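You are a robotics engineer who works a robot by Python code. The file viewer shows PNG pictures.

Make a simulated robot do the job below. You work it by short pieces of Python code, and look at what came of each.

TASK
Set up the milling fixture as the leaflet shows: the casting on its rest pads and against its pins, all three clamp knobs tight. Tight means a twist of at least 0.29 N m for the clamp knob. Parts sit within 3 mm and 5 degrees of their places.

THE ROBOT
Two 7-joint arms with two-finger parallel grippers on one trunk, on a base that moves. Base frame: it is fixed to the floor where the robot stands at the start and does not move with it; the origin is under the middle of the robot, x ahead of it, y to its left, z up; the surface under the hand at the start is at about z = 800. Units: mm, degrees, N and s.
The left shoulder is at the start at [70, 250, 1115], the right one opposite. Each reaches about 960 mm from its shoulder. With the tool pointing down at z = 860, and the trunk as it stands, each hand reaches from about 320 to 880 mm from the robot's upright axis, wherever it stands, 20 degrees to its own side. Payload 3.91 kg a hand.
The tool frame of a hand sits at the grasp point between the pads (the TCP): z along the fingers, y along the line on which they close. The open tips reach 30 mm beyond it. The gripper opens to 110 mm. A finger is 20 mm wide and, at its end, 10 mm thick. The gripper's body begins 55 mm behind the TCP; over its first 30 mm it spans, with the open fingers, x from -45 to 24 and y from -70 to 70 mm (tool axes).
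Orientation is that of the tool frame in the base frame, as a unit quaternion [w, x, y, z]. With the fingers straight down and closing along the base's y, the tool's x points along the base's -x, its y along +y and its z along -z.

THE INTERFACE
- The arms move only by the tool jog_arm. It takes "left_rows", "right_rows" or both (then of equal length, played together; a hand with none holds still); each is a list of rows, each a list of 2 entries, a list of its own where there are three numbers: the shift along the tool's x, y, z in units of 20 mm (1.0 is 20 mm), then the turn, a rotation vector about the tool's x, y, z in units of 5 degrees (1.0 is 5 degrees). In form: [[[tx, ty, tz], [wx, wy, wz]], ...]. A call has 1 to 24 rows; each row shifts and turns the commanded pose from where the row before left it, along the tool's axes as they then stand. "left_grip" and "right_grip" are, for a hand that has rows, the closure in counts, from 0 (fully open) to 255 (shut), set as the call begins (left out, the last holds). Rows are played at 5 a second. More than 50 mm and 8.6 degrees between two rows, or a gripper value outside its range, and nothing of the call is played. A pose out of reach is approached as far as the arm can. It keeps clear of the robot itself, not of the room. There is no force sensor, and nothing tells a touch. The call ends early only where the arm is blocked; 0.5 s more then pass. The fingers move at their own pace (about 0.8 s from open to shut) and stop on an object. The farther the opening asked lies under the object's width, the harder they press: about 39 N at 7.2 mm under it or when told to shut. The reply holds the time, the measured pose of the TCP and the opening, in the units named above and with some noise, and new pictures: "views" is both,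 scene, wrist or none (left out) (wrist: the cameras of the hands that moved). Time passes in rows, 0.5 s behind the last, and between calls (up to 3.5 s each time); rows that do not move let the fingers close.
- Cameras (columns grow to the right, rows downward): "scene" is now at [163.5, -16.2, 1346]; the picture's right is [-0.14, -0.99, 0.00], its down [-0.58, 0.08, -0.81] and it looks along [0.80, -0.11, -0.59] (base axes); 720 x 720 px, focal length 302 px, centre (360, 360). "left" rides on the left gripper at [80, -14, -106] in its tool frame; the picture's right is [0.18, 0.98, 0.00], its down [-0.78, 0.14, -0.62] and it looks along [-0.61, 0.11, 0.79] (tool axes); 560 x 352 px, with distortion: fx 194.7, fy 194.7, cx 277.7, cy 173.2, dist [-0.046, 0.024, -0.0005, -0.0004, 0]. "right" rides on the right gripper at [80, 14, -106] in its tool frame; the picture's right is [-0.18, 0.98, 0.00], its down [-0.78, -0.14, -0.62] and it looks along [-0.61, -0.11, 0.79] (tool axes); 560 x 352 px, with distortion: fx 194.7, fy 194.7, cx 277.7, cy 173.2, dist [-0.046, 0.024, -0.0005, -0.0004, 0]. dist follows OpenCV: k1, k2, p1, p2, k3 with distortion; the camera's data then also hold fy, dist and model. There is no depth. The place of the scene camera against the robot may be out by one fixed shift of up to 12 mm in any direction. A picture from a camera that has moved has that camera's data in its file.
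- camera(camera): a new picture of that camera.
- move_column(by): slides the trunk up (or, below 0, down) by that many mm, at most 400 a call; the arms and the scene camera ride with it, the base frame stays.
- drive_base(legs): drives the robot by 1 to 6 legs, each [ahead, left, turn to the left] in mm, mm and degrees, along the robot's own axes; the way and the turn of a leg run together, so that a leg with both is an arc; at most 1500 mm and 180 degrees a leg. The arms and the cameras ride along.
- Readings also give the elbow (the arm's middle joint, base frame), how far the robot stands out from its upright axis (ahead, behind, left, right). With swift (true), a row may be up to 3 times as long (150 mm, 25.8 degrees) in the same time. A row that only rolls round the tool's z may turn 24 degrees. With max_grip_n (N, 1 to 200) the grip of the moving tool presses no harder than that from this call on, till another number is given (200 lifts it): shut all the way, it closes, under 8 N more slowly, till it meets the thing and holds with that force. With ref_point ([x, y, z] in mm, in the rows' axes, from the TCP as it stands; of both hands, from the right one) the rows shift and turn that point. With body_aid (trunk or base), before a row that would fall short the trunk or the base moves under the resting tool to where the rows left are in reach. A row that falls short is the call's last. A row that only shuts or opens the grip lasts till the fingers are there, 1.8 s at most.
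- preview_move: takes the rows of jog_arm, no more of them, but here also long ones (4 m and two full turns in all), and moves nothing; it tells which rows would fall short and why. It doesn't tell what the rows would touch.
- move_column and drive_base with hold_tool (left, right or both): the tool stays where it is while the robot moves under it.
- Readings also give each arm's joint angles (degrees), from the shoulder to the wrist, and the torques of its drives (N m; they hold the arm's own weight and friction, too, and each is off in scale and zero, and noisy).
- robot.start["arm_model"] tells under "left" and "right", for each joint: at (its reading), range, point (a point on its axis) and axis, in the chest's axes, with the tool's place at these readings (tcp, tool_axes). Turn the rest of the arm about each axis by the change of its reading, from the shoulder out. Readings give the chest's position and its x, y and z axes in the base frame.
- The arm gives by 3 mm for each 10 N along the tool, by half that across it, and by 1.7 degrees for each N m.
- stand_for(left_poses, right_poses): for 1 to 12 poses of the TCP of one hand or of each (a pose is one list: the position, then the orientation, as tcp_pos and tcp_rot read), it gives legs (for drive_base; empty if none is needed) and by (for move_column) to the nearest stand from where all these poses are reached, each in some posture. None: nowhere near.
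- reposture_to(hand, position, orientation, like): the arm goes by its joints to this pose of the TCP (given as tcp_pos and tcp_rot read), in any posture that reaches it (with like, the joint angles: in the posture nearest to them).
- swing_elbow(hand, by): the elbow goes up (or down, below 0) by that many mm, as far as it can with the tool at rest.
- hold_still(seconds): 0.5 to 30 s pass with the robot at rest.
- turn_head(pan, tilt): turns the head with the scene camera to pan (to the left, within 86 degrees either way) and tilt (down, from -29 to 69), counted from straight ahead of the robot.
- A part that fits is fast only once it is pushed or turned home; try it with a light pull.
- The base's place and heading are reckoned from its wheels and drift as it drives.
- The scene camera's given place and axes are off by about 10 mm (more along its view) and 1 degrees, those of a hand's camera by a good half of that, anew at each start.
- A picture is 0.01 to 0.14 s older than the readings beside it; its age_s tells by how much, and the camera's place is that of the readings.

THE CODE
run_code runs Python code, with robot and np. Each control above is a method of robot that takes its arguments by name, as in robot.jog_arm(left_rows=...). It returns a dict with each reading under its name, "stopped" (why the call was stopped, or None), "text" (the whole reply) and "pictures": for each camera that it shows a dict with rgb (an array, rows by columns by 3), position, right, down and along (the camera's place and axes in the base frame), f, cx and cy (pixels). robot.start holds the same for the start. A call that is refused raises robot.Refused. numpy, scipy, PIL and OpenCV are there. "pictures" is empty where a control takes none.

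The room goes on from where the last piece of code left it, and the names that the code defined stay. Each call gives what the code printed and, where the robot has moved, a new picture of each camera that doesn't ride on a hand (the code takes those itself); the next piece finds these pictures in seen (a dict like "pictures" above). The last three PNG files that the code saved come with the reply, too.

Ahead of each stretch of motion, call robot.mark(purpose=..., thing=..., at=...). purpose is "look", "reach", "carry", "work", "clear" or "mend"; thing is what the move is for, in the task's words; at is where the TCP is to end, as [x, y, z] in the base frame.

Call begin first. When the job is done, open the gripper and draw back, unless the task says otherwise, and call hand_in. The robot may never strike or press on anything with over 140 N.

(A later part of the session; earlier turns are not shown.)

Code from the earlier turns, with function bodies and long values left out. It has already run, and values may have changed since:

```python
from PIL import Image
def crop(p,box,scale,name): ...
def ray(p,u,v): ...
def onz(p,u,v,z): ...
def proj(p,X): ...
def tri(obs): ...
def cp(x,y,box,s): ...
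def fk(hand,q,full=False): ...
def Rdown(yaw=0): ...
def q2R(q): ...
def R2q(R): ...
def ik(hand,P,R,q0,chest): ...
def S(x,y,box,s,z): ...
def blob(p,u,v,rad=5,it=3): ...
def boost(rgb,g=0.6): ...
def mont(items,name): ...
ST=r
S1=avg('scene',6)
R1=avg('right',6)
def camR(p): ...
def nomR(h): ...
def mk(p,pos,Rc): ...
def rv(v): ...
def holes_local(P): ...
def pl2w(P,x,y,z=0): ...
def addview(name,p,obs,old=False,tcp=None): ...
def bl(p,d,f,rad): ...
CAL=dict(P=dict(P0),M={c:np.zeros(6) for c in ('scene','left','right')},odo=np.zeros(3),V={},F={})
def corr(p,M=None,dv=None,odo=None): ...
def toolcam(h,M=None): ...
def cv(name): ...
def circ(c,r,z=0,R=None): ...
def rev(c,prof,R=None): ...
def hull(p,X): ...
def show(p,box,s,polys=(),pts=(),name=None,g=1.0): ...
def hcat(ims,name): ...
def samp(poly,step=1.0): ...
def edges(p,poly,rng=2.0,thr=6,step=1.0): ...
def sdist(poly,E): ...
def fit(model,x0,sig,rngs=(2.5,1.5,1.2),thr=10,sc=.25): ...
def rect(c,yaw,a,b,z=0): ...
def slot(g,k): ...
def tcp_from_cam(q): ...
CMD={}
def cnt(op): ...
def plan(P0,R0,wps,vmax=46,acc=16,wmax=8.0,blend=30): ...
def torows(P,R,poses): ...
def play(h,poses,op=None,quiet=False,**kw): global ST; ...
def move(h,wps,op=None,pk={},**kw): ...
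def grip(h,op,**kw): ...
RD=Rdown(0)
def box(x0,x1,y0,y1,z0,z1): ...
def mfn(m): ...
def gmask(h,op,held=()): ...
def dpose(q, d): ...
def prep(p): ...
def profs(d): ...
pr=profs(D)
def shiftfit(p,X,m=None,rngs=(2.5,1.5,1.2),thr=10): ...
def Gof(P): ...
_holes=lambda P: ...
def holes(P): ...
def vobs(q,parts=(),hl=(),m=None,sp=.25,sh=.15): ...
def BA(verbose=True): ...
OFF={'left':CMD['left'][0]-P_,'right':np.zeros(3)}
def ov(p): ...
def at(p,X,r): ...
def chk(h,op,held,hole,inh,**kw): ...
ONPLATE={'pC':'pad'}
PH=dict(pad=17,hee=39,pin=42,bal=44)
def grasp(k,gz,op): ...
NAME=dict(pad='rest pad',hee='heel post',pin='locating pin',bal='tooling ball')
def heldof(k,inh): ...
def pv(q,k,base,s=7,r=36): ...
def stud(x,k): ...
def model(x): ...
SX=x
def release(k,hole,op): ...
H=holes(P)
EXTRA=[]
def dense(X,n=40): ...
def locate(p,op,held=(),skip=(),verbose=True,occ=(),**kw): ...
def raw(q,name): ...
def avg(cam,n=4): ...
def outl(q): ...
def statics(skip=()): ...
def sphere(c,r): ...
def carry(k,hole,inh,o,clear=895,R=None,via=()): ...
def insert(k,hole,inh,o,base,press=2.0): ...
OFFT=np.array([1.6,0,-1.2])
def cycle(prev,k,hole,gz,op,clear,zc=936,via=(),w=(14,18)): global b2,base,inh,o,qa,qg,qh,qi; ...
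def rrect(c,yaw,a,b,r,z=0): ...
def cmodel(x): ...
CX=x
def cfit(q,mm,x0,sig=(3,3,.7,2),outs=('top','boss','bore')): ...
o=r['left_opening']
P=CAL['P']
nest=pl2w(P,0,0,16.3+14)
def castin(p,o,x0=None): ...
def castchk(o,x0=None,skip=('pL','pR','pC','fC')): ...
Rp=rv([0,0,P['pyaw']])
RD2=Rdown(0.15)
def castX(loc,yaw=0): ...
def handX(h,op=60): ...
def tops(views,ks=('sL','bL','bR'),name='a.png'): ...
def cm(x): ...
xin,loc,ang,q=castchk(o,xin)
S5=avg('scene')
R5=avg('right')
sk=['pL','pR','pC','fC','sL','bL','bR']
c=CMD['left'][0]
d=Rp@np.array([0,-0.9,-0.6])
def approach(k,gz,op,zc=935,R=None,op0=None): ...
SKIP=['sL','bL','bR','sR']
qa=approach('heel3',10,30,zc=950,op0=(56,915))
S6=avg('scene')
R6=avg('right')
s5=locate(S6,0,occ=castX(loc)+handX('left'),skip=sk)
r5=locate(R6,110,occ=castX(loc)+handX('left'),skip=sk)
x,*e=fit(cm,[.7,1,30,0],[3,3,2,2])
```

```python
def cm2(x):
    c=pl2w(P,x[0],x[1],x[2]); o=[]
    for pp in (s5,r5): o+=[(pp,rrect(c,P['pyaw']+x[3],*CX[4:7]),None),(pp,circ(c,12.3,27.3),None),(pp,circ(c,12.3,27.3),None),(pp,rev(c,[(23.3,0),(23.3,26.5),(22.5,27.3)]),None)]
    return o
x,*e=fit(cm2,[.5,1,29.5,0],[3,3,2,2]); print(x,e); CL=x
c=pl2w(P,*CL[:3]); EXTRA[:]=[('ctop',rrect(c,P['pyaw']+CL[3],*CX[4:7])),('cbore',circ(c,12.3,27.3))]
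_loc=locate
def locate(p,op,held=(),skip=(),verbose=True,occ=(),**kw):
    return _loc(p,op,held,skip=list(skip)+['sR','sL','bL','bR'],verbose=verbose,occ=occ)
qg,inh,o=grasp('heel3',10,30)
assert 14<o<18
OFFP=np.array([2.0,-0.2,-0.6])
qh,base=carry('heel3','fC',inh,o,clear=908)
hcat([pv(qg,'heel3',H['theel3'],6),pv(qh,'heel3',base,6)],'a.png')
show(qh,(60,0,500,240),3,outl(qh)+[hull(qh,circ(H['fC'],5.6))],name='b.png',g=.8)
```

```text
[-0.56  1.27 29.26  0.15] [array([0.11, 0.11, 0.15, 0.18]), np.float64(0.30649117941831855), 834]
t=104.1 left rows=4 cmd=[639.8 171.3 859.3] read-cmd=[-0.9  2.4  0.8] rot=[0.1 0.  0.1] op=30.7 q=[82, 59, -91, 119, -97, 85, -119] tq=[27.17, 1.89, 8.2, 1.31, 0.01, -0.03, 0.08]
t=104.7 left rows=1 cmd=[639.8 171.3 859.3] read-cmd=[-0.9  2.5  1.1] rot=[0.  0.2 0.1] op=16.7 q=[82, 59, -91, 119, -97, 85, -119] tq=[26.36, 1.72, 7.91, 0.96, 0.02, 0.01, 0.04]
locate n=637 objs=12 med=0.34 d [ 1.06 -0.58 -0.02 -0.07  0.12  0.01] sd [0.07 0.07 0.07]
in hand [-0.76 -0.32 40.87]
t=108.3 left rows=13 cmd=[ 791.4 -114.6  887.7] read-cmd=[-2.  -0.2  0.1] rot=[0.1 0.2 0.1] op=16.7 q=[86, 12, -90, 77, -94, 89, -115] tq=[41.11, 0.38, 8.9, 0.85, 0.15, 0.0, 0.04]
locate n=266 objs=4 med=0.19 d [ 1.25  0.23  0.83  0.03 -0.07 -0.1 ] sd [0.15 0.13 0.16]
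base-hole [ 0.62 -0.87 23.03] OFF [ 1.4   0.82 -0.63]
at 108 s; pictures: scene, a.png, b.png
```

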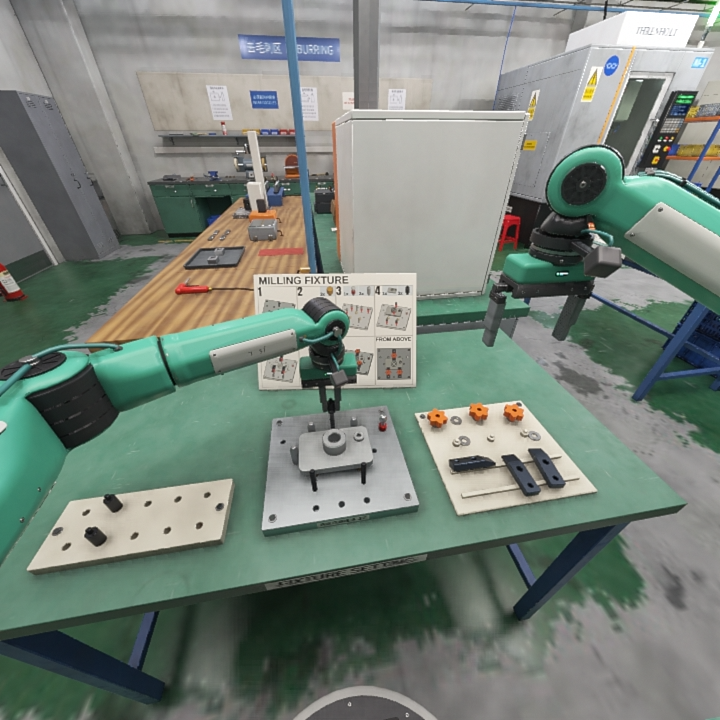

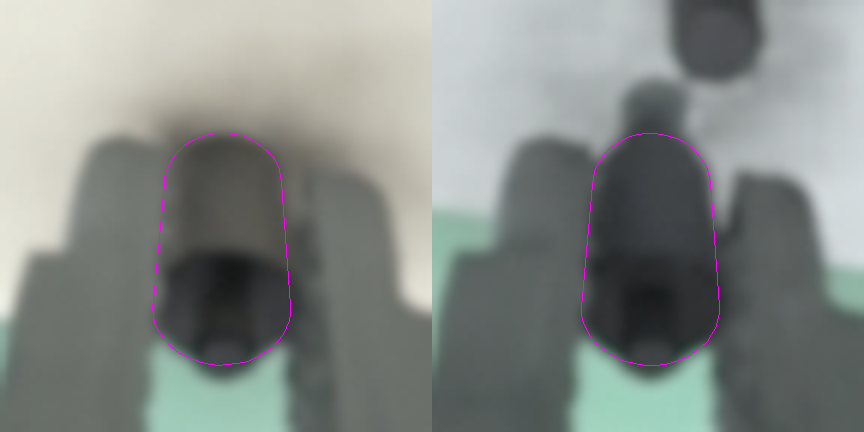

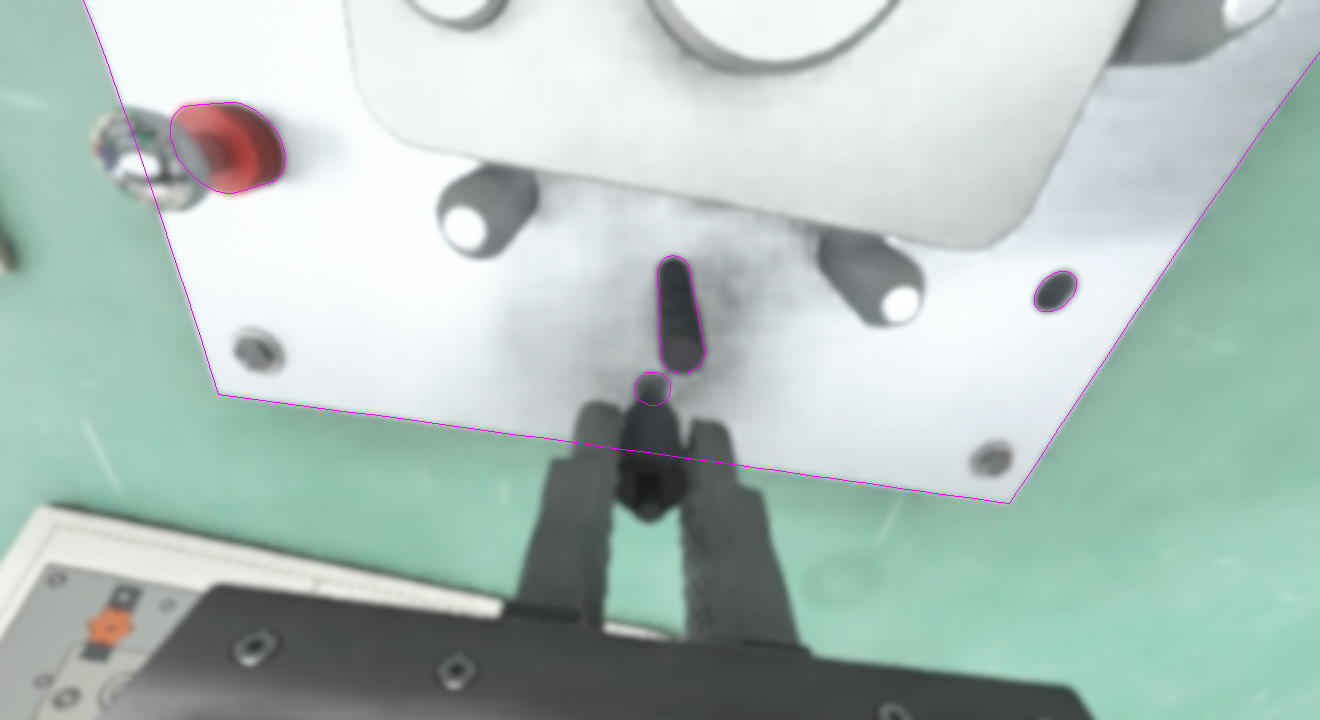

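```python
QF=qh
qi,b2=insert('heel3','fC',inh,o,base)
assert abs((b2-H['fC'])[2])<1.8
pv(qi,'heel3',b2).save('b.png')
OFFT=np.array([1.1,-0.6,-1.0]); OFFP=np.array([1.6,0.2,-0.6])
cycle(('heel3','fC',30),'heel2','nR',10,30,clear=885,zc=938,via=[(586,40)])
```

```text
t=109.5 left rows=4 cmd=[ 790.8 -113.8  862.7] read-cmd=[-0.8  0.8  3.1] rot=[-0.1 -0.1  0.1] op=16.7 q=[84, 12, -91, 77, -95, 87, -115] tq=[37.3, 1.68, 6.83, 0.33, -0.21, 0.37, 0.06]
locate n=251 objs=4 med=0.18 d [-1.44 -0.57 -0.81  0.04  0.   -0.02] sd [0.12 0.1  0.13]
base-hole [ 0.25  0.27 -0.13] cmd-actual [ 1.18  0.29 -2.5 ]
t=110.3 left rows=1 cmd=[ 790.8 -113.8  862.7] read-cmd=[-1.7  2.2  2.2] rot=[-0.1 -0.1  0.1] op=30.6 q=[84, 12, -91, 77, -95, 87, -115] tq=[41.04, -0.28, 8.37, 0.72, 0.07, 0.04, 0.11]
t=114.1 left rows=14 cmd=[637.8 271.4 896.1] read-cmd=[-1.1  2.8 -0.5] rot=[-0.1 -0.1 -0.1] op=30.6 q=[85, 72, -88, 118, -93, 88, -134] tq=[21.94, 1.66, 8.25, 0.7, 0.01, 0.03, 0.11]
locate n=619 objs=13 med=0.28 d [0.47 0.22 1.63 0.04 0.08 0.02] sd [0.13 0.11 0.14]
OFF [ 1.61 -0.68 -1.04]
t=115.2 left rows=4 cmd=[638.3 271.3 859. ] read-cmd=[-2.   1.4 -0.6] rot=[-0.1  0.  -0.1] op=30.6 q=[82, 71, -91, 117, -96, 83, -134] tq=[22.71, 2.44, 8.53, 0.99, -0.03, 0.0, 0.1]
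t=115.8 left rows=1 cmd=[638.3 271.3 859. ] read-cmd=[-2.   1.6 -0.4] rot=[-0.1  0.  -0.1] op=16.9 q=[82, 71, -91, 117, -96, 83, -134] tq=[22.22, 2.85, 8.03, 1.03, 0.03, 0.03, 0.08]
locate n=522 objs=11 med=0.30 d [-0.75 -0.77  1.09 -0.06  0.15 -0.07] sd [0.08 0.08 0.11]
in hand [-0.34 -0.67 40.25]
t=119.8 left rows=15 cmd=[ 588.7 -163.7  887.1] read-cmd=[-1.2  0.8 -0.4] rot=[ 0.   0.  -0.1] op=16.9 q=[86, 11, -92, 109, -95, 89, -82] tq=[33.37, 0.43, 8.94, 0.99, 0.03, -0.04, 0.04]
locate n=501 objs=11 med=0.30 d [ 0.3   0.02 -0.12  0.13  0.01  0.07] sd [0.15 0.1  0.19]
base-hole [ 0.25  1.03 22.51] OFF [ 1.37 -0.67 -0.1 ]
t=121.0 left rows=4 cmd=[ 588.5 -164.7  862.6] read-cmd=[-1.3  1.6  2.4] rot=[-0.1  0.  -0.1] op=16.9 q=[84, 11, -93, 108, -97, 88, -83] tq=[29.69, 0.39, 6.58, 0.43, 0.03, 0.05, 0.05]
locate n=400 objs=9 med=0.29 d [ 0.09 -0.11 -0.84  0.15 -0.01  0.06] sd [0.13 0.09 0.2 ]
base-hole [ 0.2   0.35 -0.18] cmd-actual [ 1.22 -1.11 -1.92]
at 121 s; pictures: scene, b.png, a.png
```

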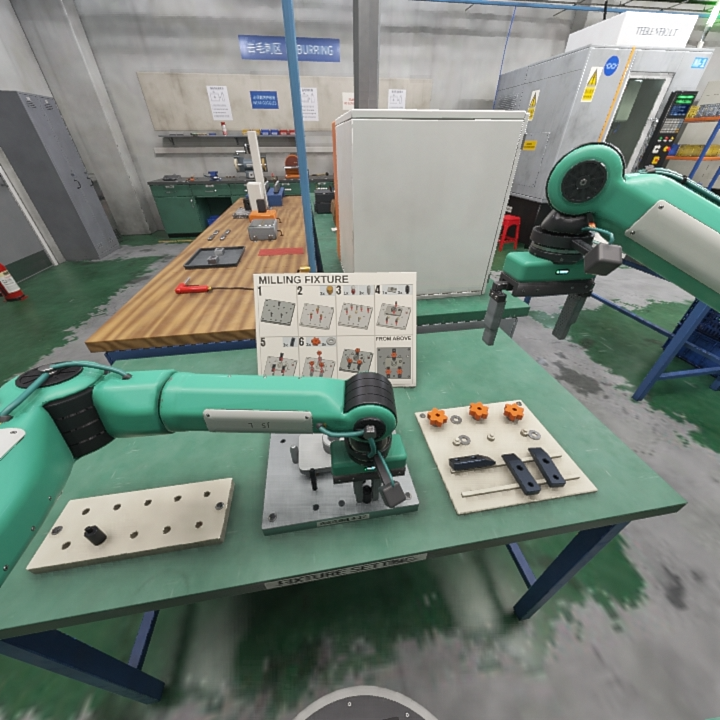

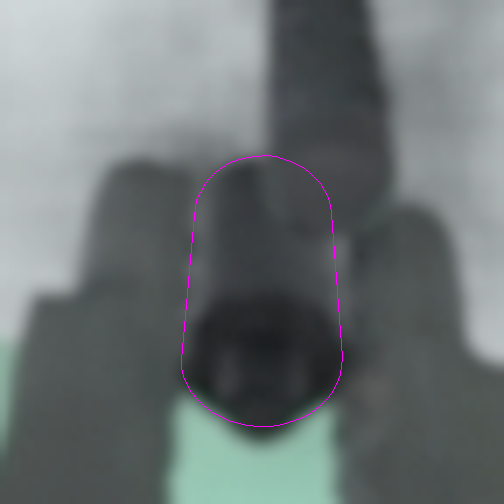

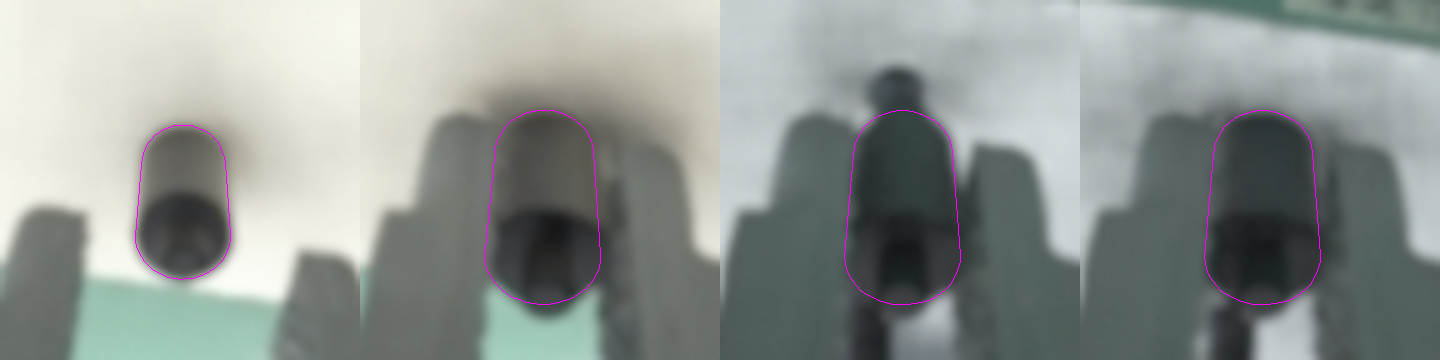

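```python
OFFP=np.array([1.4,-0.4,-0.4])
cycle(('heel2','nR',30),'heel1','nL',10,30,clear=875,zc=930)
crop(R1,(160,0,340,155),7,'b.png')
crop(S1,(410,392,600,520),7,'c.png')
```

```text
t=121.6 left rows=1 cmd=[ 588.5 -164.7  862.6] read-cmd=[-1.   1.6 -1.5] rot=[ 0.   0.  -0.1] op=30.4 q=[84, 11, -94, 108, -97, 87, -83] tq=[33.97, -0.01, 8.26, 1.35, 0.05, 0.02, 0.1]
t=125.6 left rows=15 cmd=[582.8 270.1 896.1] read-cmd=[-1.   0.6 -0.3] rot=[-0.1  0.  -0.1] op=30.4 q=[85, 78, -89, 127, -94, 87, -131] tq=[17.69, 1.48, 7.68, 0.43, 0.02, 0.08, 0.11]
locate n=557 objs=11 med=0.21 d [ 0.35  0.91  0.26  0.03  0.02 -0.  ] sd [0.15 0.14 0.16]
OFF [ 1.   -0.32 -1.55]
t=126.9 left rows=4 cmd=[582.7 270.4 858.5] read-cmd=[-2.3  1.9 -0.8] rot=[-0.1  0.  -0.1] op=30.4 q=[80, 77, -91, 126, -98, 83, -131] tq=[18.0, 3.08, 7.3, 1.38, -0.04, -0.06, 0.05]
t=127.4 left rows=1 cmd=[582.7 270.4 858.5] read-cmd=[-3.2  1.8 -0. ] rot=[0.1 0.  0. ] op=16.8 q=[80, 77, -91, 126, -98, 83, -131] tq=[18.64, 2.55, 7.6, 1.21, 0.04, 0.02, 0.07]
locate n=453 objs=11 med=0.22 d [-0.83 -0.51  0.42 -0.06  0.04  0.03] sd [0.11 0.11 0.12]
in hand [-1.95  0.03 38.9 ]
t=131.0 left rows=13 cmd=[584.9 -74.5 885.9] read-cmd=[ 2.   2.1 -1.9] rot=[0.1 0.  0. ] op=16.8 q=[86, 25, -91, 118, -95, 89, -86] tq=[31.98, 0.7, 8.35, 1.0, 0.08, -0.06, 0.03]
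locate n=684 objs=14 med=0.22 d [-0.18  0.53  0.47  0.08  0.01  0.01] sd [0.11 0.1  0.11]
base-hole [ 2.93  1.14 21.96] OFF [-1.55 -1.39  0.63]
t=132.1 left rows=4 cmd=[582.  -75.7 861.9] read-cmd=[0.3 1.7 1.4] rot=[ 0.1 -0.3  0.1] op=16.8 q=[84, 24, -93, 119, -98, 88, -85] tq=[28.09, -0.75, 7.09, 2.83, 1.27, -0.37, 0.05]
locate n=580 objs=12 med=0.20 d [-0.13  0.48  0.63  0.12 -0.01  0.11] sd [0.09 0.09 0.1 ]
base-hole [-0.5   0.07  0.22] cmd-actual [-0.8  -1.46 -1.57]
at 132 s; pictures: scene, a.png, b.png, c.png
```

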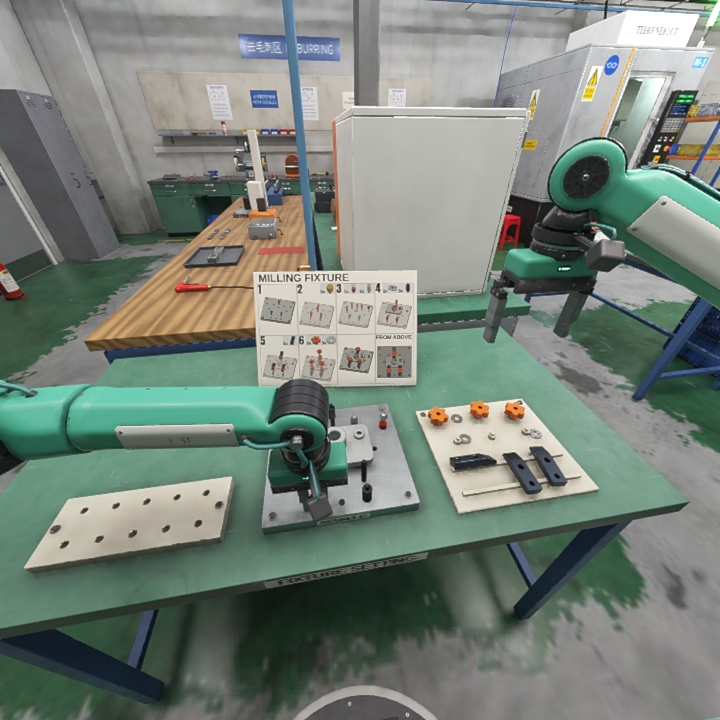

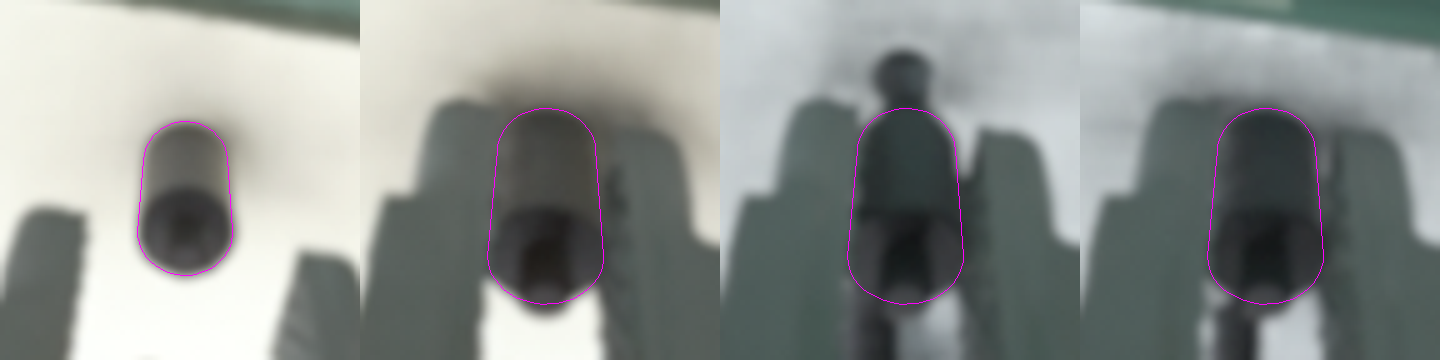

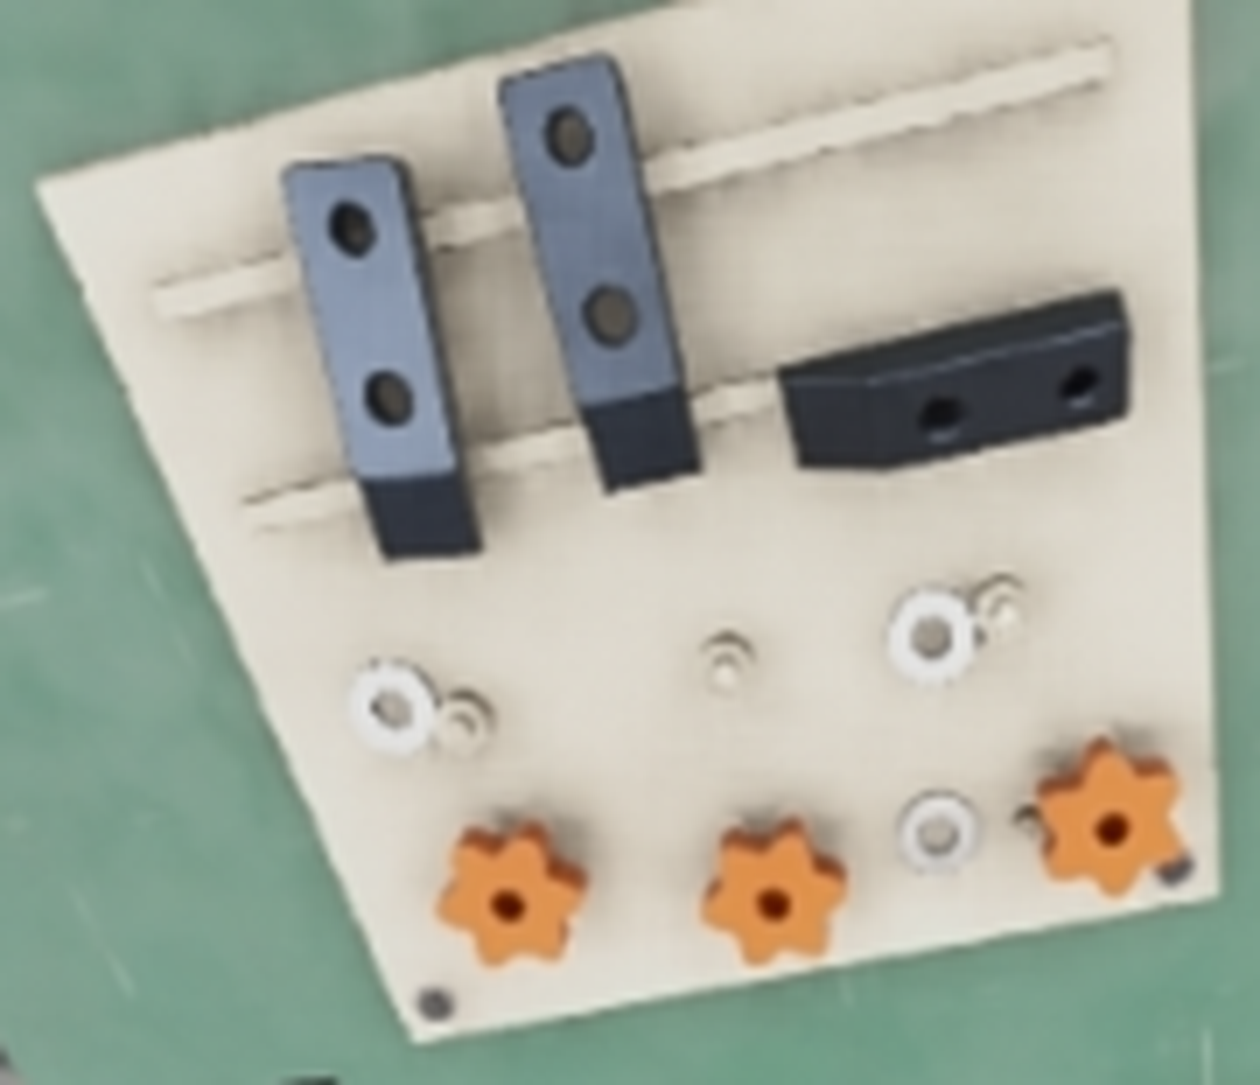

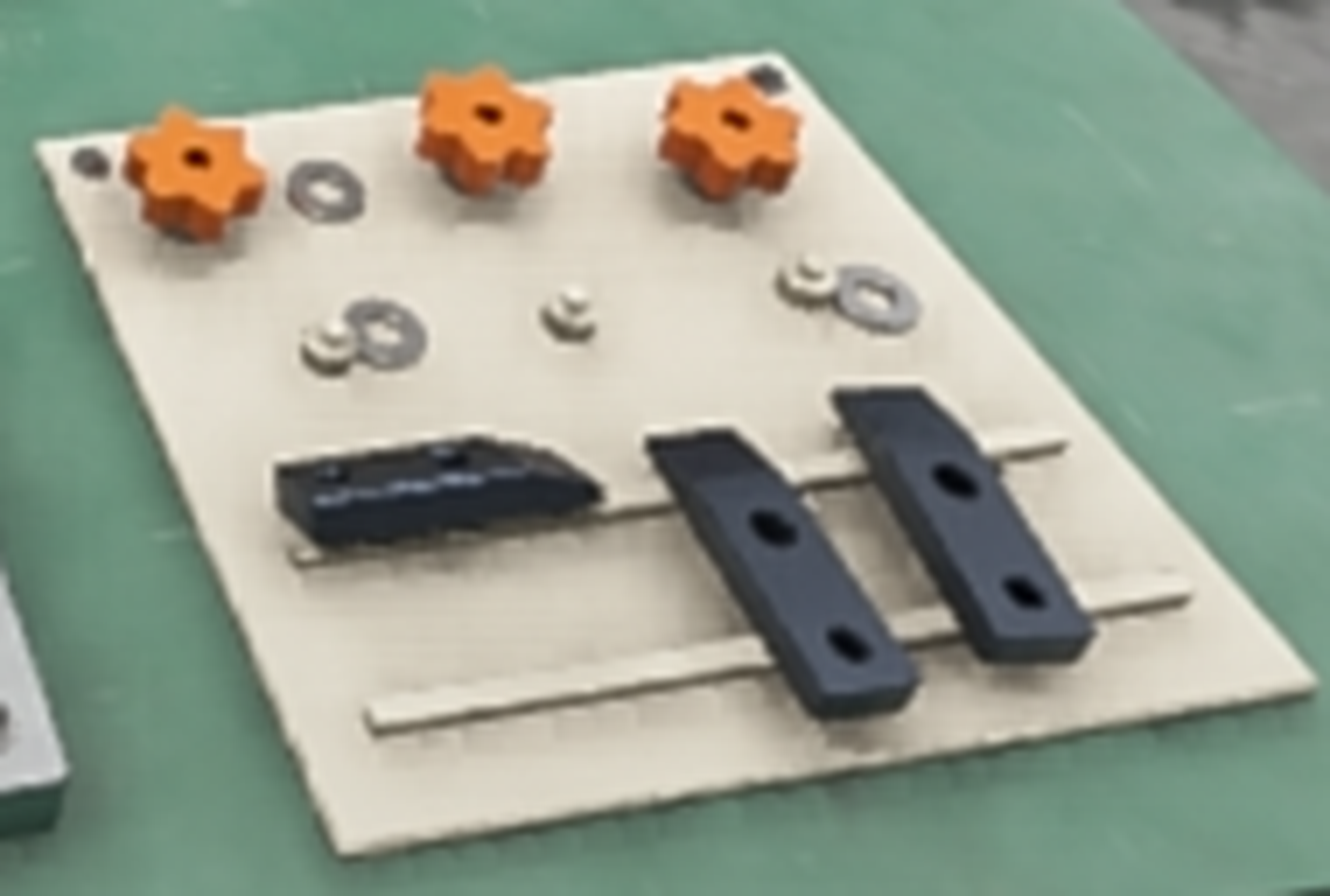

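```python
s1,l1,r1,s0,l0,r0=[cv(k) for k in ('S1','L1','R1','S0','L0','R0')]
fS1=lambda a:(s1,*cp(*a,(410,392),7)); fR1=lambda a:(r1,*cp(*a,(160,0),7)); fR0=lambda a:(r0,*cp(*a,(150,80),7)); fS0=lambda a:(s0,*cp(*a,(425,350),7))
pts=dict(
 tNR=[fS1((1320,686)),fR1((33,185)),fR0((60,264)),fS0((1143,528))],
 tNL=[fS1((340,858)),fR0((923,72)),fS0((345,643))],
 tFL=[fS1((33,143)),fR1((1221,897)),fR0((1040,716)),fS0((60,152))],
 tFR=[fS1((778,52)),fR1((412,1044)),fS0((690,82))],
 c3h=[fS1((1025,592)),fR1((351,229)),fR0((297,318)),fS0((899,446))],
 c3s=[fS1((956,481)),fR1((389,398)),fR0((333,420)),fS0((843,371))],
 c2h=[fS1((849,645)),fR1((569,136)),fR0((458,263)),fS0((757,483))],
 c2s=[fS1((773,527)),fR1((610,316)),fR0((499,369)),fS0((695,403))],
 c1h=[fS1((333,473)),fR1((1079,386)),fR0((868,410))],
 c1s=[fS1((450,458)),fR1((941,416)),fR0((763,428))],
 k1=[fS1((197,158)),fR1((1112,829)),fR0((930,695)),fS0((206,148))],
 k2=[fS1((489,114)),fR1((773,905)),fR0((664,744)),fS0((450,117))],
 k3=[fS1((736,119)),fR1((508,905)),fR0((450,746)),fS0((657,119))],
 w1=[fS1((326,190)),fR1((938,833)),fR0((801,677)),fS0((312,185))],
 w2=[fS1((386,332)),fR1((932,635)),fR0((780,547)),fS0((365,285))],
 w3=[fS1((878,297)),fR1((391,708)),fS0((775,259))],
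 peg1=[fS1((333,335)),fR1((1003,610)),fR0((835,532))],
 peg2=[fS1((573,300)),fR1((728,672)),fR0((620,575))],
 peg3=[fS1((810,265)),fR1((464,730))],
 rail1L=[fS1((368,714)),fR1((1112,62)),fR0((875,195))], rail1R=[fS1((1187,585)),fR1((152,302)),fR0((155,345))],
 rail2R=[fS1((1065,432)),fR1((248,520)),fR0((228,475))],
 c2a=[fR1((580,405)),fR0((484,422)),fS1((765,470))],c2b=[fR1((678,385)),fR0((560,405)),fS1((680,483))],
 c2n1=[fR1((606,493)),fR0((508,468)),fS1((732,428))],c2n2=[fR1((703,470)),fR0((583,455)),fS1((645,438))],
 c2e1=[fR1((503,82)),fR0((410,228)),fS1((915,680))],c2e2=[fR1((605,58)),fR0((492,208)),fS1((822,697))])
T={}
for k,v in pts.items(): T[k],e=tri(v); print(k,T[k].round(1),np.array(e))
```

```text
tNR [ 555.6 -600.3  804.9] [0.2 0.7 0.6 1.3]
tNL [ 548.4 -320.3  803.9] [0.6 0.4 0.3]
tFL [ 798.  -313.9  806.5] [0.4 0.5 0.5 0.5]
tFR [ 801.9 -591.4  810.4] [0.7 0.5 0.8]
c3h [ 578.2 -519.   831.3] [0.4 0.6 0.6 0.6]
c3s [ 612.6 -522.5  831.8] [0.6 0.5 0.4 0.7]
c2h [ 570.8 -464.3  830.2] [0.2 0.4 0.3 0.4]
c2s [ 605.7 -464.   831.5] [0.4 0.4 0.6 0.7]
c1h [ 641.3 -353.4  827.7] [0.4 0.3 0.5]
c1s [ 641.8 -388.3  827.4] [0.2 0.1 0.3]
k1 [ 754.6 -352.4  837.6] [0.3 0.4 0.5 0.5]
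k2 [ 760.7 -454.8  837.4] [0.1 0.3 0.7 0.4]
k3 [ 745.9 -533.1  839. ] [0.1 0.2 0.5 0.6]
w1 [ 758.  -402.5  811.6] [0.4 0.2 0.3 0.1]
w2 [ 698.4 -396.8  811.8] [0.4 0.  0.5 0.5]
w3 [ 690.5 -556.6  812.1] [0.4 0.  0.4]
peg1 [ 692.9 -376.2  818.6] [1.5 0.6 2. ]
peg2 [ 696.  -455.3  819.1] [1.  0.5 1.5]
peg3 [ 697.5 -534.4  822.6] [0.3 0.3]
rail1L [ 579.  -339.7  812.9] [0.  0.3 0.2]
rail1R [ 583.7 -578.5  813.5] [0.5 0.2 0.7]
rail2R [ 633.5 -576.6  815.1] [1.4 1.5 0.7]
c2a [ 624.4 -476.4  826.8] [1.3 0.7 1.9]
c2b [ 624.6 -451.3  824.8] [1.2 0.9 2.1]
c2n1 [ 644.7 -477.5  820.9] [0.4 0.1 0.4]
c2n2 [ 644.2 -450.8  821.4] [0.1 0.3 0.2]
c2e1 [ 559.2 -475.7  828.6] [0.5 1.1 0.7]
c2e2 [ 559.3 -451.8  825. ] [1.3 1.8 1.3]
at 132 s; pictures: none, as the robot has not moved
```

```python
def clampV(d):
    # origin: stud hole, on the bottom face; x to the nose.  d: heel end, nose, bevel start, half width, thickness, nose thickness
    a,b,c,w,t,n=d[:6]
    return np.array([[x,s*w,z] for s in (-1,1) for x,z in ((-a,0),(b,0),(b,n),(c,t),(-a,t))],float)
def clampR(x): return rv([0,0,x[3]])@rv([0,x[5],0])@rv([x[4],0,0])
def clampX(x,d):
    R=clampR(x); c=np.array(x[:3])
    return [c+clampV(d)@R.T, circ(c+R@[0,0,d[4]],d[6],0,R), circ(c+R@[-35,0,d[4]],d[7],0,R)]
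mr=mfn(gmask('right',110))
def model(x):
    d=x[:8]; o=[]
    for xx in (np.r_[x[8:12],0,0],np.r_[x[12:16],0,0],np.r_[x[16:21],0]):
        for p in (s1,r1,r0,s0):
            Xs=clampX(xx,d); o.append((p,Xs[0],None))
            if xx[4]==0 or p is r1: o+=[(p,Xs[1],None),(p,Xs[2],None)]
    return o
x0=[48,39,17,13,17,7,5.6,5.2, 605.7,-464,814.3,0.5, 612.6,-522.5,814.8,-5.8, 635,-388.3,812,-89.2,-25]
x,*e=fit(model,x0,[4,4,5,2,3,3,1,1, 2,2,3,3, 2,2,3,3, 5,3,4,3,12],rngs=(3,2.5,1.5,1.2)); print(x,e); CD=x[:8]; XC=x
show(r1,(190,0,335,90),8,[hull(p,X) for p,X,m in model(x) if p is r1],name='a.png',g=.7)
show(s1,(440,440,575,500),8,[hull(p,X) for p,X,m in model(x) if p is s1],name='b.png',g=.7)
tcl=toolcam('left'); ml110=gmask('left',30); best=[]
ST3=np.array([stud(SX,k)+[0,0,z] for k in 'LRF' for z in (35,75)])
for X in (620,660,700,740):
  for Y in (130,160):
    for Z in (940,980,1020):
      for yaw in (0,-10,-20,-30):
        R=Rdown(yaw); u=proj(tcl,(ST3-[X,Y,Z])@R)
        if u[:,0].min()>25 and u[:,1].min()>20 and mfn(ml110)(u).all(): best.append((round(np.linalg.norm(u[0]-u[1])+np.linalg.norm(u[4]-u[5]),1),X,Y,Z,yaw))
print(sorted(best)[::-1][:8])
```

```text
[  47.94   38.98   13.61   13.75   12.18    3.21    6.03    5.13  606.29 -464.37  817.26    0.    613.44 -523.36  817.5    -6.6   638.03 -388.24  808.85
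  -88.65   -6.53] [array([0.19, 0.24, 1.25, 0.09, 0.33, 0.42, 0.13, 0.13, 0.18, 0.13, 0.27, 0.19, 0.15, 0.16, 0.29, 0.19, 0.17, 0.27, 0.3 , 0.19, 1.16]), np.float64(0.18273082854098366), 1620]
[]
at 132 s; pictures: a.png, b.png
```

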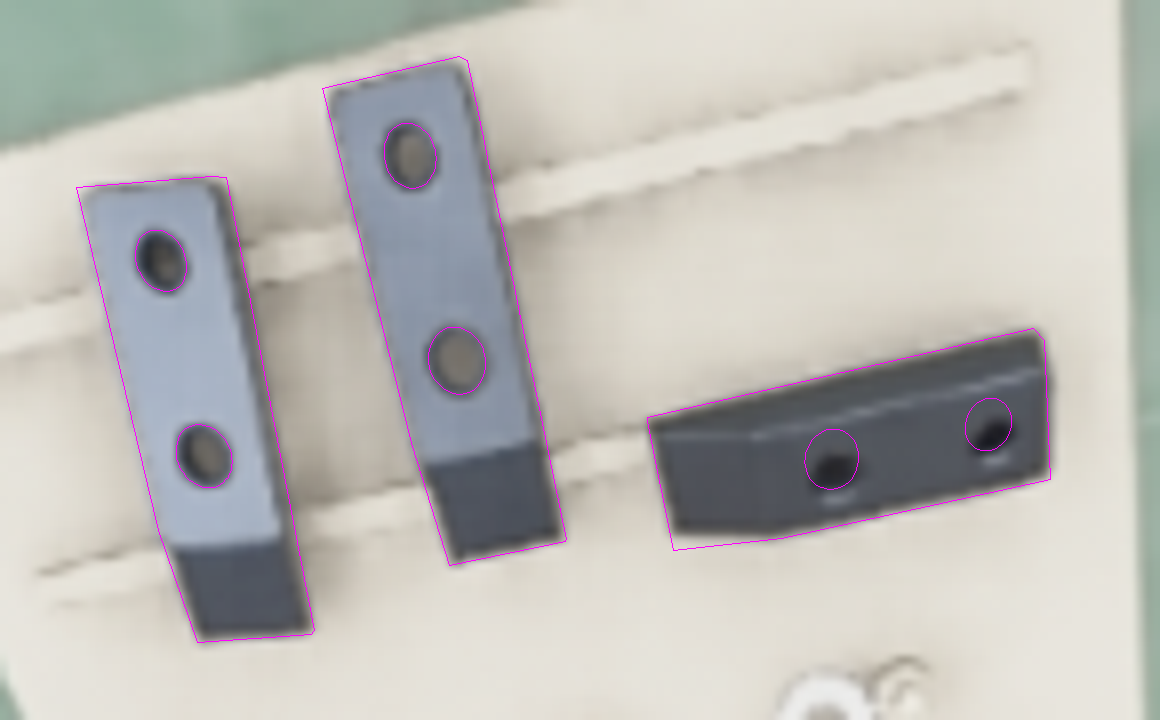

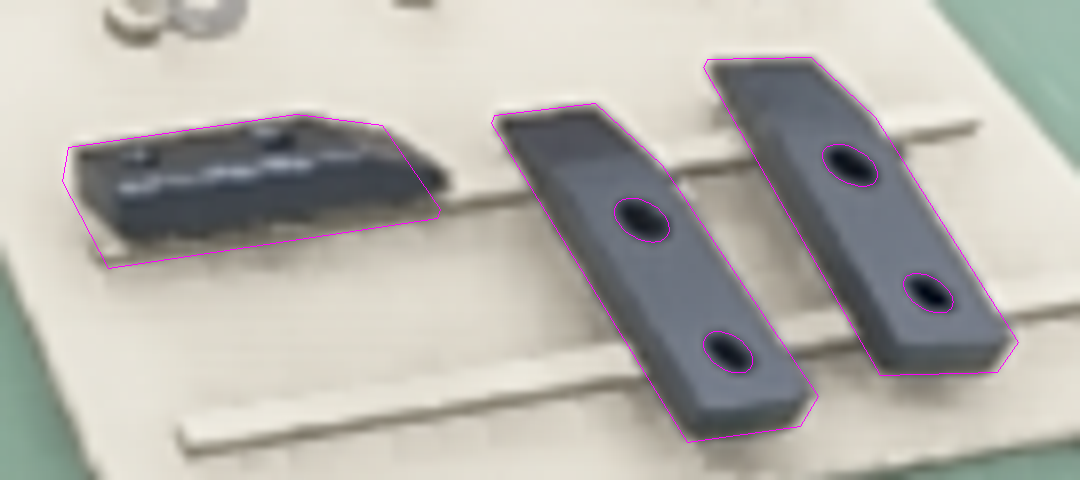

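```python
CD=np.array([47.7,38.8,17,13.3,12.2,4.5,6.0,5.1])
def m1(x):
    o=[]
    for p in (s1,r1,r0,s0,l1):
        Xs=clampX(x,CD); o.append((p,Xs[0],None))
        if p is r1: o+=[(p,Xs[1],None),(p,Xs[2],None)]
    return o
for th in (-25,-35,-45):
    x,*e=fit(m1,[641.8+12.2*np.sin(np.radians(th)),-388.3,826-12.2*np.cos(np.radians(th)),-89.2,th,0],[3,3,3,3,12,1],rngs=(2,1.5,1.2)); print(x,e)
    if th==-35: XC1=x
x=XC1
hcat([show(p,at(p,x[:3],30),8,[hull(q,X) for q,X,m in m1(x) if q is p],g=.7) for p in (r1,s1,l1)],'a.png')
best=[]
for X in (580,620,660,700):
  for Y in (110,140):
    for Z in (940,980,1020,1060,1100):
      for yaw in (0,-10,-20,-30,-40):
        R=Rdown(yaw); u=proj(tcl,(ST3-[X,Y,Z])@R)
        if u[:,0].min()>15 and u[:,1].min()>15 and mfn(ml110)(u).all(): best.append((round(float(np.linalg.norm(u[0]-u[1])+np.linalg.norm(u[4]-u[5])),1),X,Y,Z,yaw))
print(sorted(best)[::-1][:8])
```

```text
[ 634.98 -388.32  815.54  -88.67  -30.17    0.32] [array([0.12, 0.16, 0.27, 0.2 , 0.64, 0.35]), np.float64(0.18742781833961408), 538]
[ 634.97 -388.32  815.57  -88.65  -30.2     0.38] [array([0.12, 0.16, 0.27, 0.2 , 0.64, 0.35]), np.float64(0.18574807873544197), 536]
[ 634.95 -388.3   815.63  -88.65  -30.44    0.36] [array([0.12, 0.16, 0.27, 0.2 , 0.64, 0.35]), np.float64(0.1824504913861), 531]
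[(43.6, 700, 110, 1020, -30), (43.2, 580, 110, 1020, 0), (42.3, 660, 110, 1020, -20), (41.4, 700, 140, 1060, -20), (40.6, 660, 140, 1060, -10), (38.3, 580, 140, 1060, 0), (37.5, 700, 110, 1060, -20), (37.3, 700, 140, 1060, -30)]
at 132 s; pictures: a.png
```

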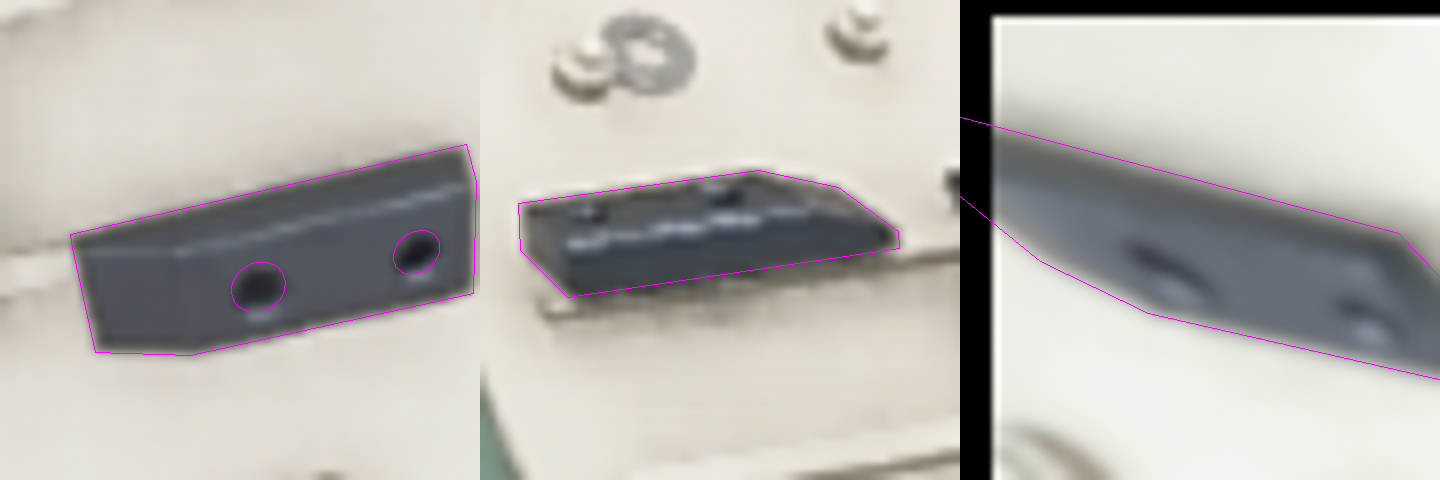

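```python
def play2(pl,pr_,opl=None,opr=None):
    global ST
    n=max(len(pl),len(pr_)); pl=pl+[pl[-1]]*(n-len(pl)); pr_=pr_+[pr_[-1]]*(n-len(pr_))
    kw={}
    if opl is not None: kw['left_grip']=cnt(opl)
    if opr is not None: kw['right_grip']=cnt(opr)
    r=robot.jog_arm(left_rows=torows(*CMD['left'],pl),right_rows=torows(*CMD['right'],pr_),**kw); ST=r
    CMD['left']=pl[-1]; CMD['right']=pr_[-1]
    for h in CMD: print(h,'cmd',CMD[h][0],'read-cmd',np.array(r[h+'_tcp_pos'])-CMD[h][0],r[h+'_opening'],r[h+'_joint angles'])
    assert not r['stopped'],r['stopped']
    return r
release('heel1','nL',30)
c=CMD['left'][0]
pL_=plan(*CMD['left'],[([c[0],c[1],935],RD),([640,125,1040],Rdown(-10))],blend=35)
C2p=np.r_[XC[8:12],0,0]; C3p=np.r_[XC[12:16],0,0]
g=C2p[:3]+clampR(C2p)@[-7,0,0]
robot.mark(purpose='reach',thing='strap clamp',at=(g+[0,0,31]).round(1).tolist())
pR_=plan(*CMD['right'],[(g+[0,0,150],RD),(g+[0,0,64],RD)],blend=35)
play2(pL_,pR_,opr=42)
R7=avg('right'); q=corr(prep(R7)); L7=avg('left'); S7=avg('scene')
show(q,(60,0,520,260),3,[hull(q,X) for xx in (C2p,C3p,XC1) for X in clampX(xx,CD)],pts=proj(q,np.array([T[k] for k in T if k[0] in 'tkwp'])),name='a.png',g=.8)
show(L7,(0,0,280,200),4,name='b.png')
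```

```text
t=132.8 left rows=1 cmd=[582.  -75.7 861.9] read-cmd=[-1.5  1.4  0.5] rot=[ 0.1 -0.3  0.1] op=30.6 q=[84, 24, -93, 119, -98, 88, -85] tq=[31.15, 0.76, 8.36, 0.97, 0.13, 0.02, 0.04]
left cmd [ 640.  125. 1040.] read-cmd [-1.1  1.7  0.1] 30.6 [96.7, 51.7, -79.0, 117.5, -78.8, 102.4, -122.5]
right cmd [ 599.29 -464.37  881.26] read-cmd [-1.79 -0.13  2.34] 41.8 [78.2, 75.1, -83.3, 124.3, 84.9, -87.7, 49.1]
at 136 s; pictures: scene, a.png, b.png
```

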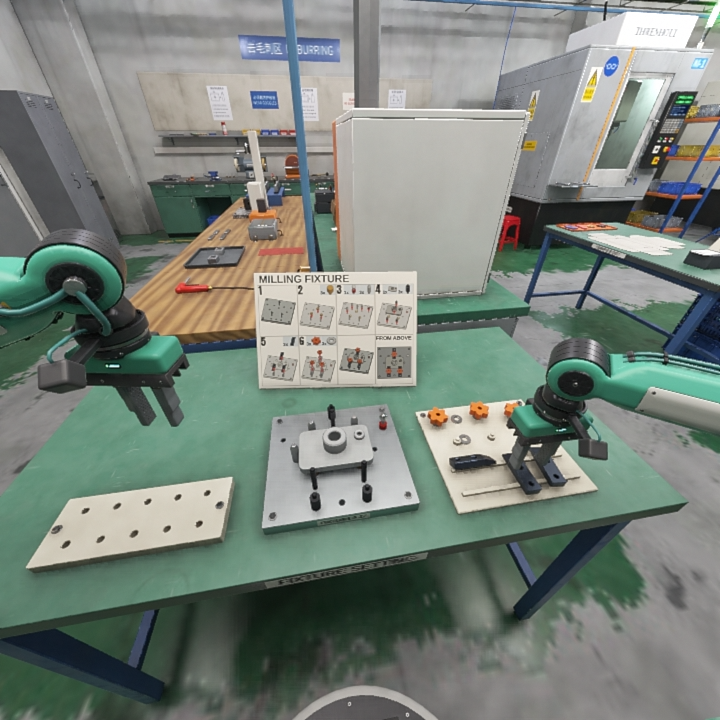

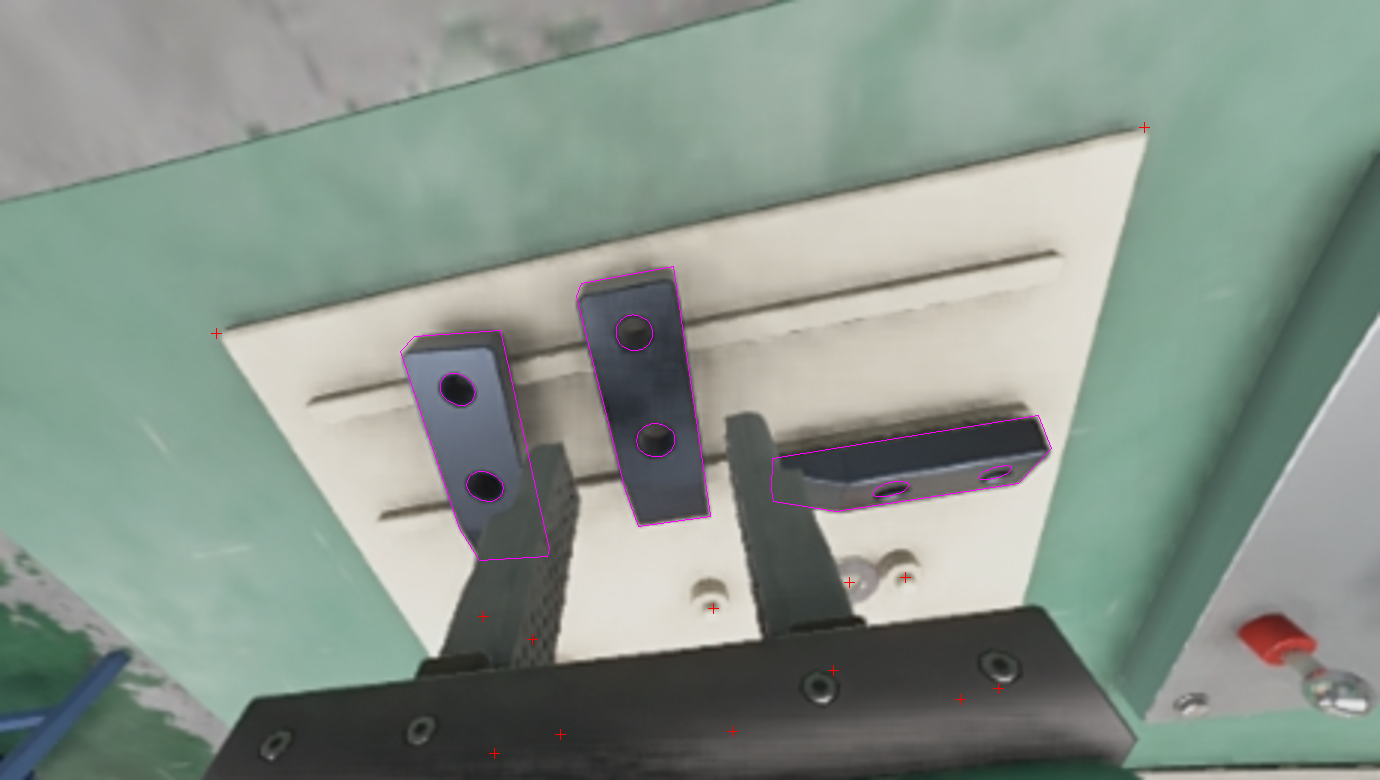

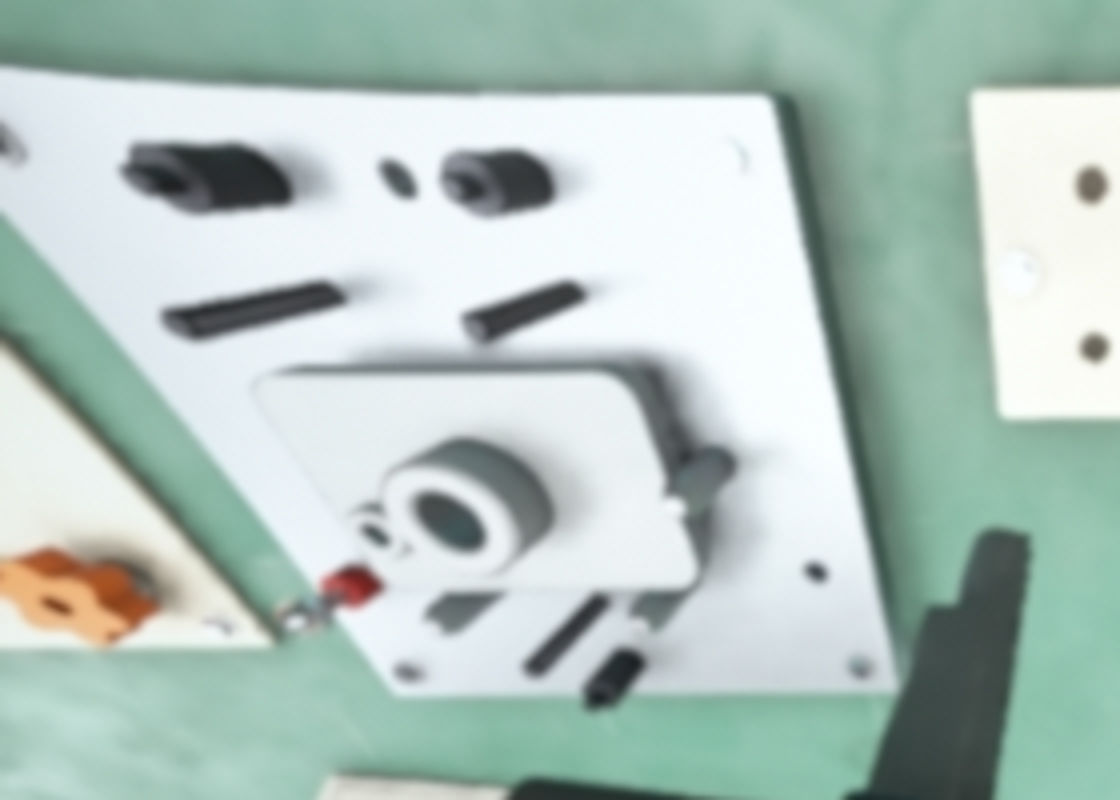

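```python
tc=toolcam('right'); w=CAL['P']['w']; gg=CAL['P']['g']
show(R7,(225,125,325,185),13,pts=proj(tc,np.array([[sx*w,sy*(20.9+gg),30] for sx in (-1,1) for sy in (-1,1)])),name='a.png',g=.6)
print(proj(tc,np.array([[sx*w,sy*(20.9+gg),30] for sx in (-1,1) for sy in (-1,1)])))
hcat([show(R7,(120,95,150,125),15),show(R7,(425,28,455,58),15)],'b.png')
```

```text
[[252.91 166.12]
 [303.77 158.56]
 [246.94 147.23]
 [301.45 138.53]]
at 136 s; pictures: a.png, b.png
```

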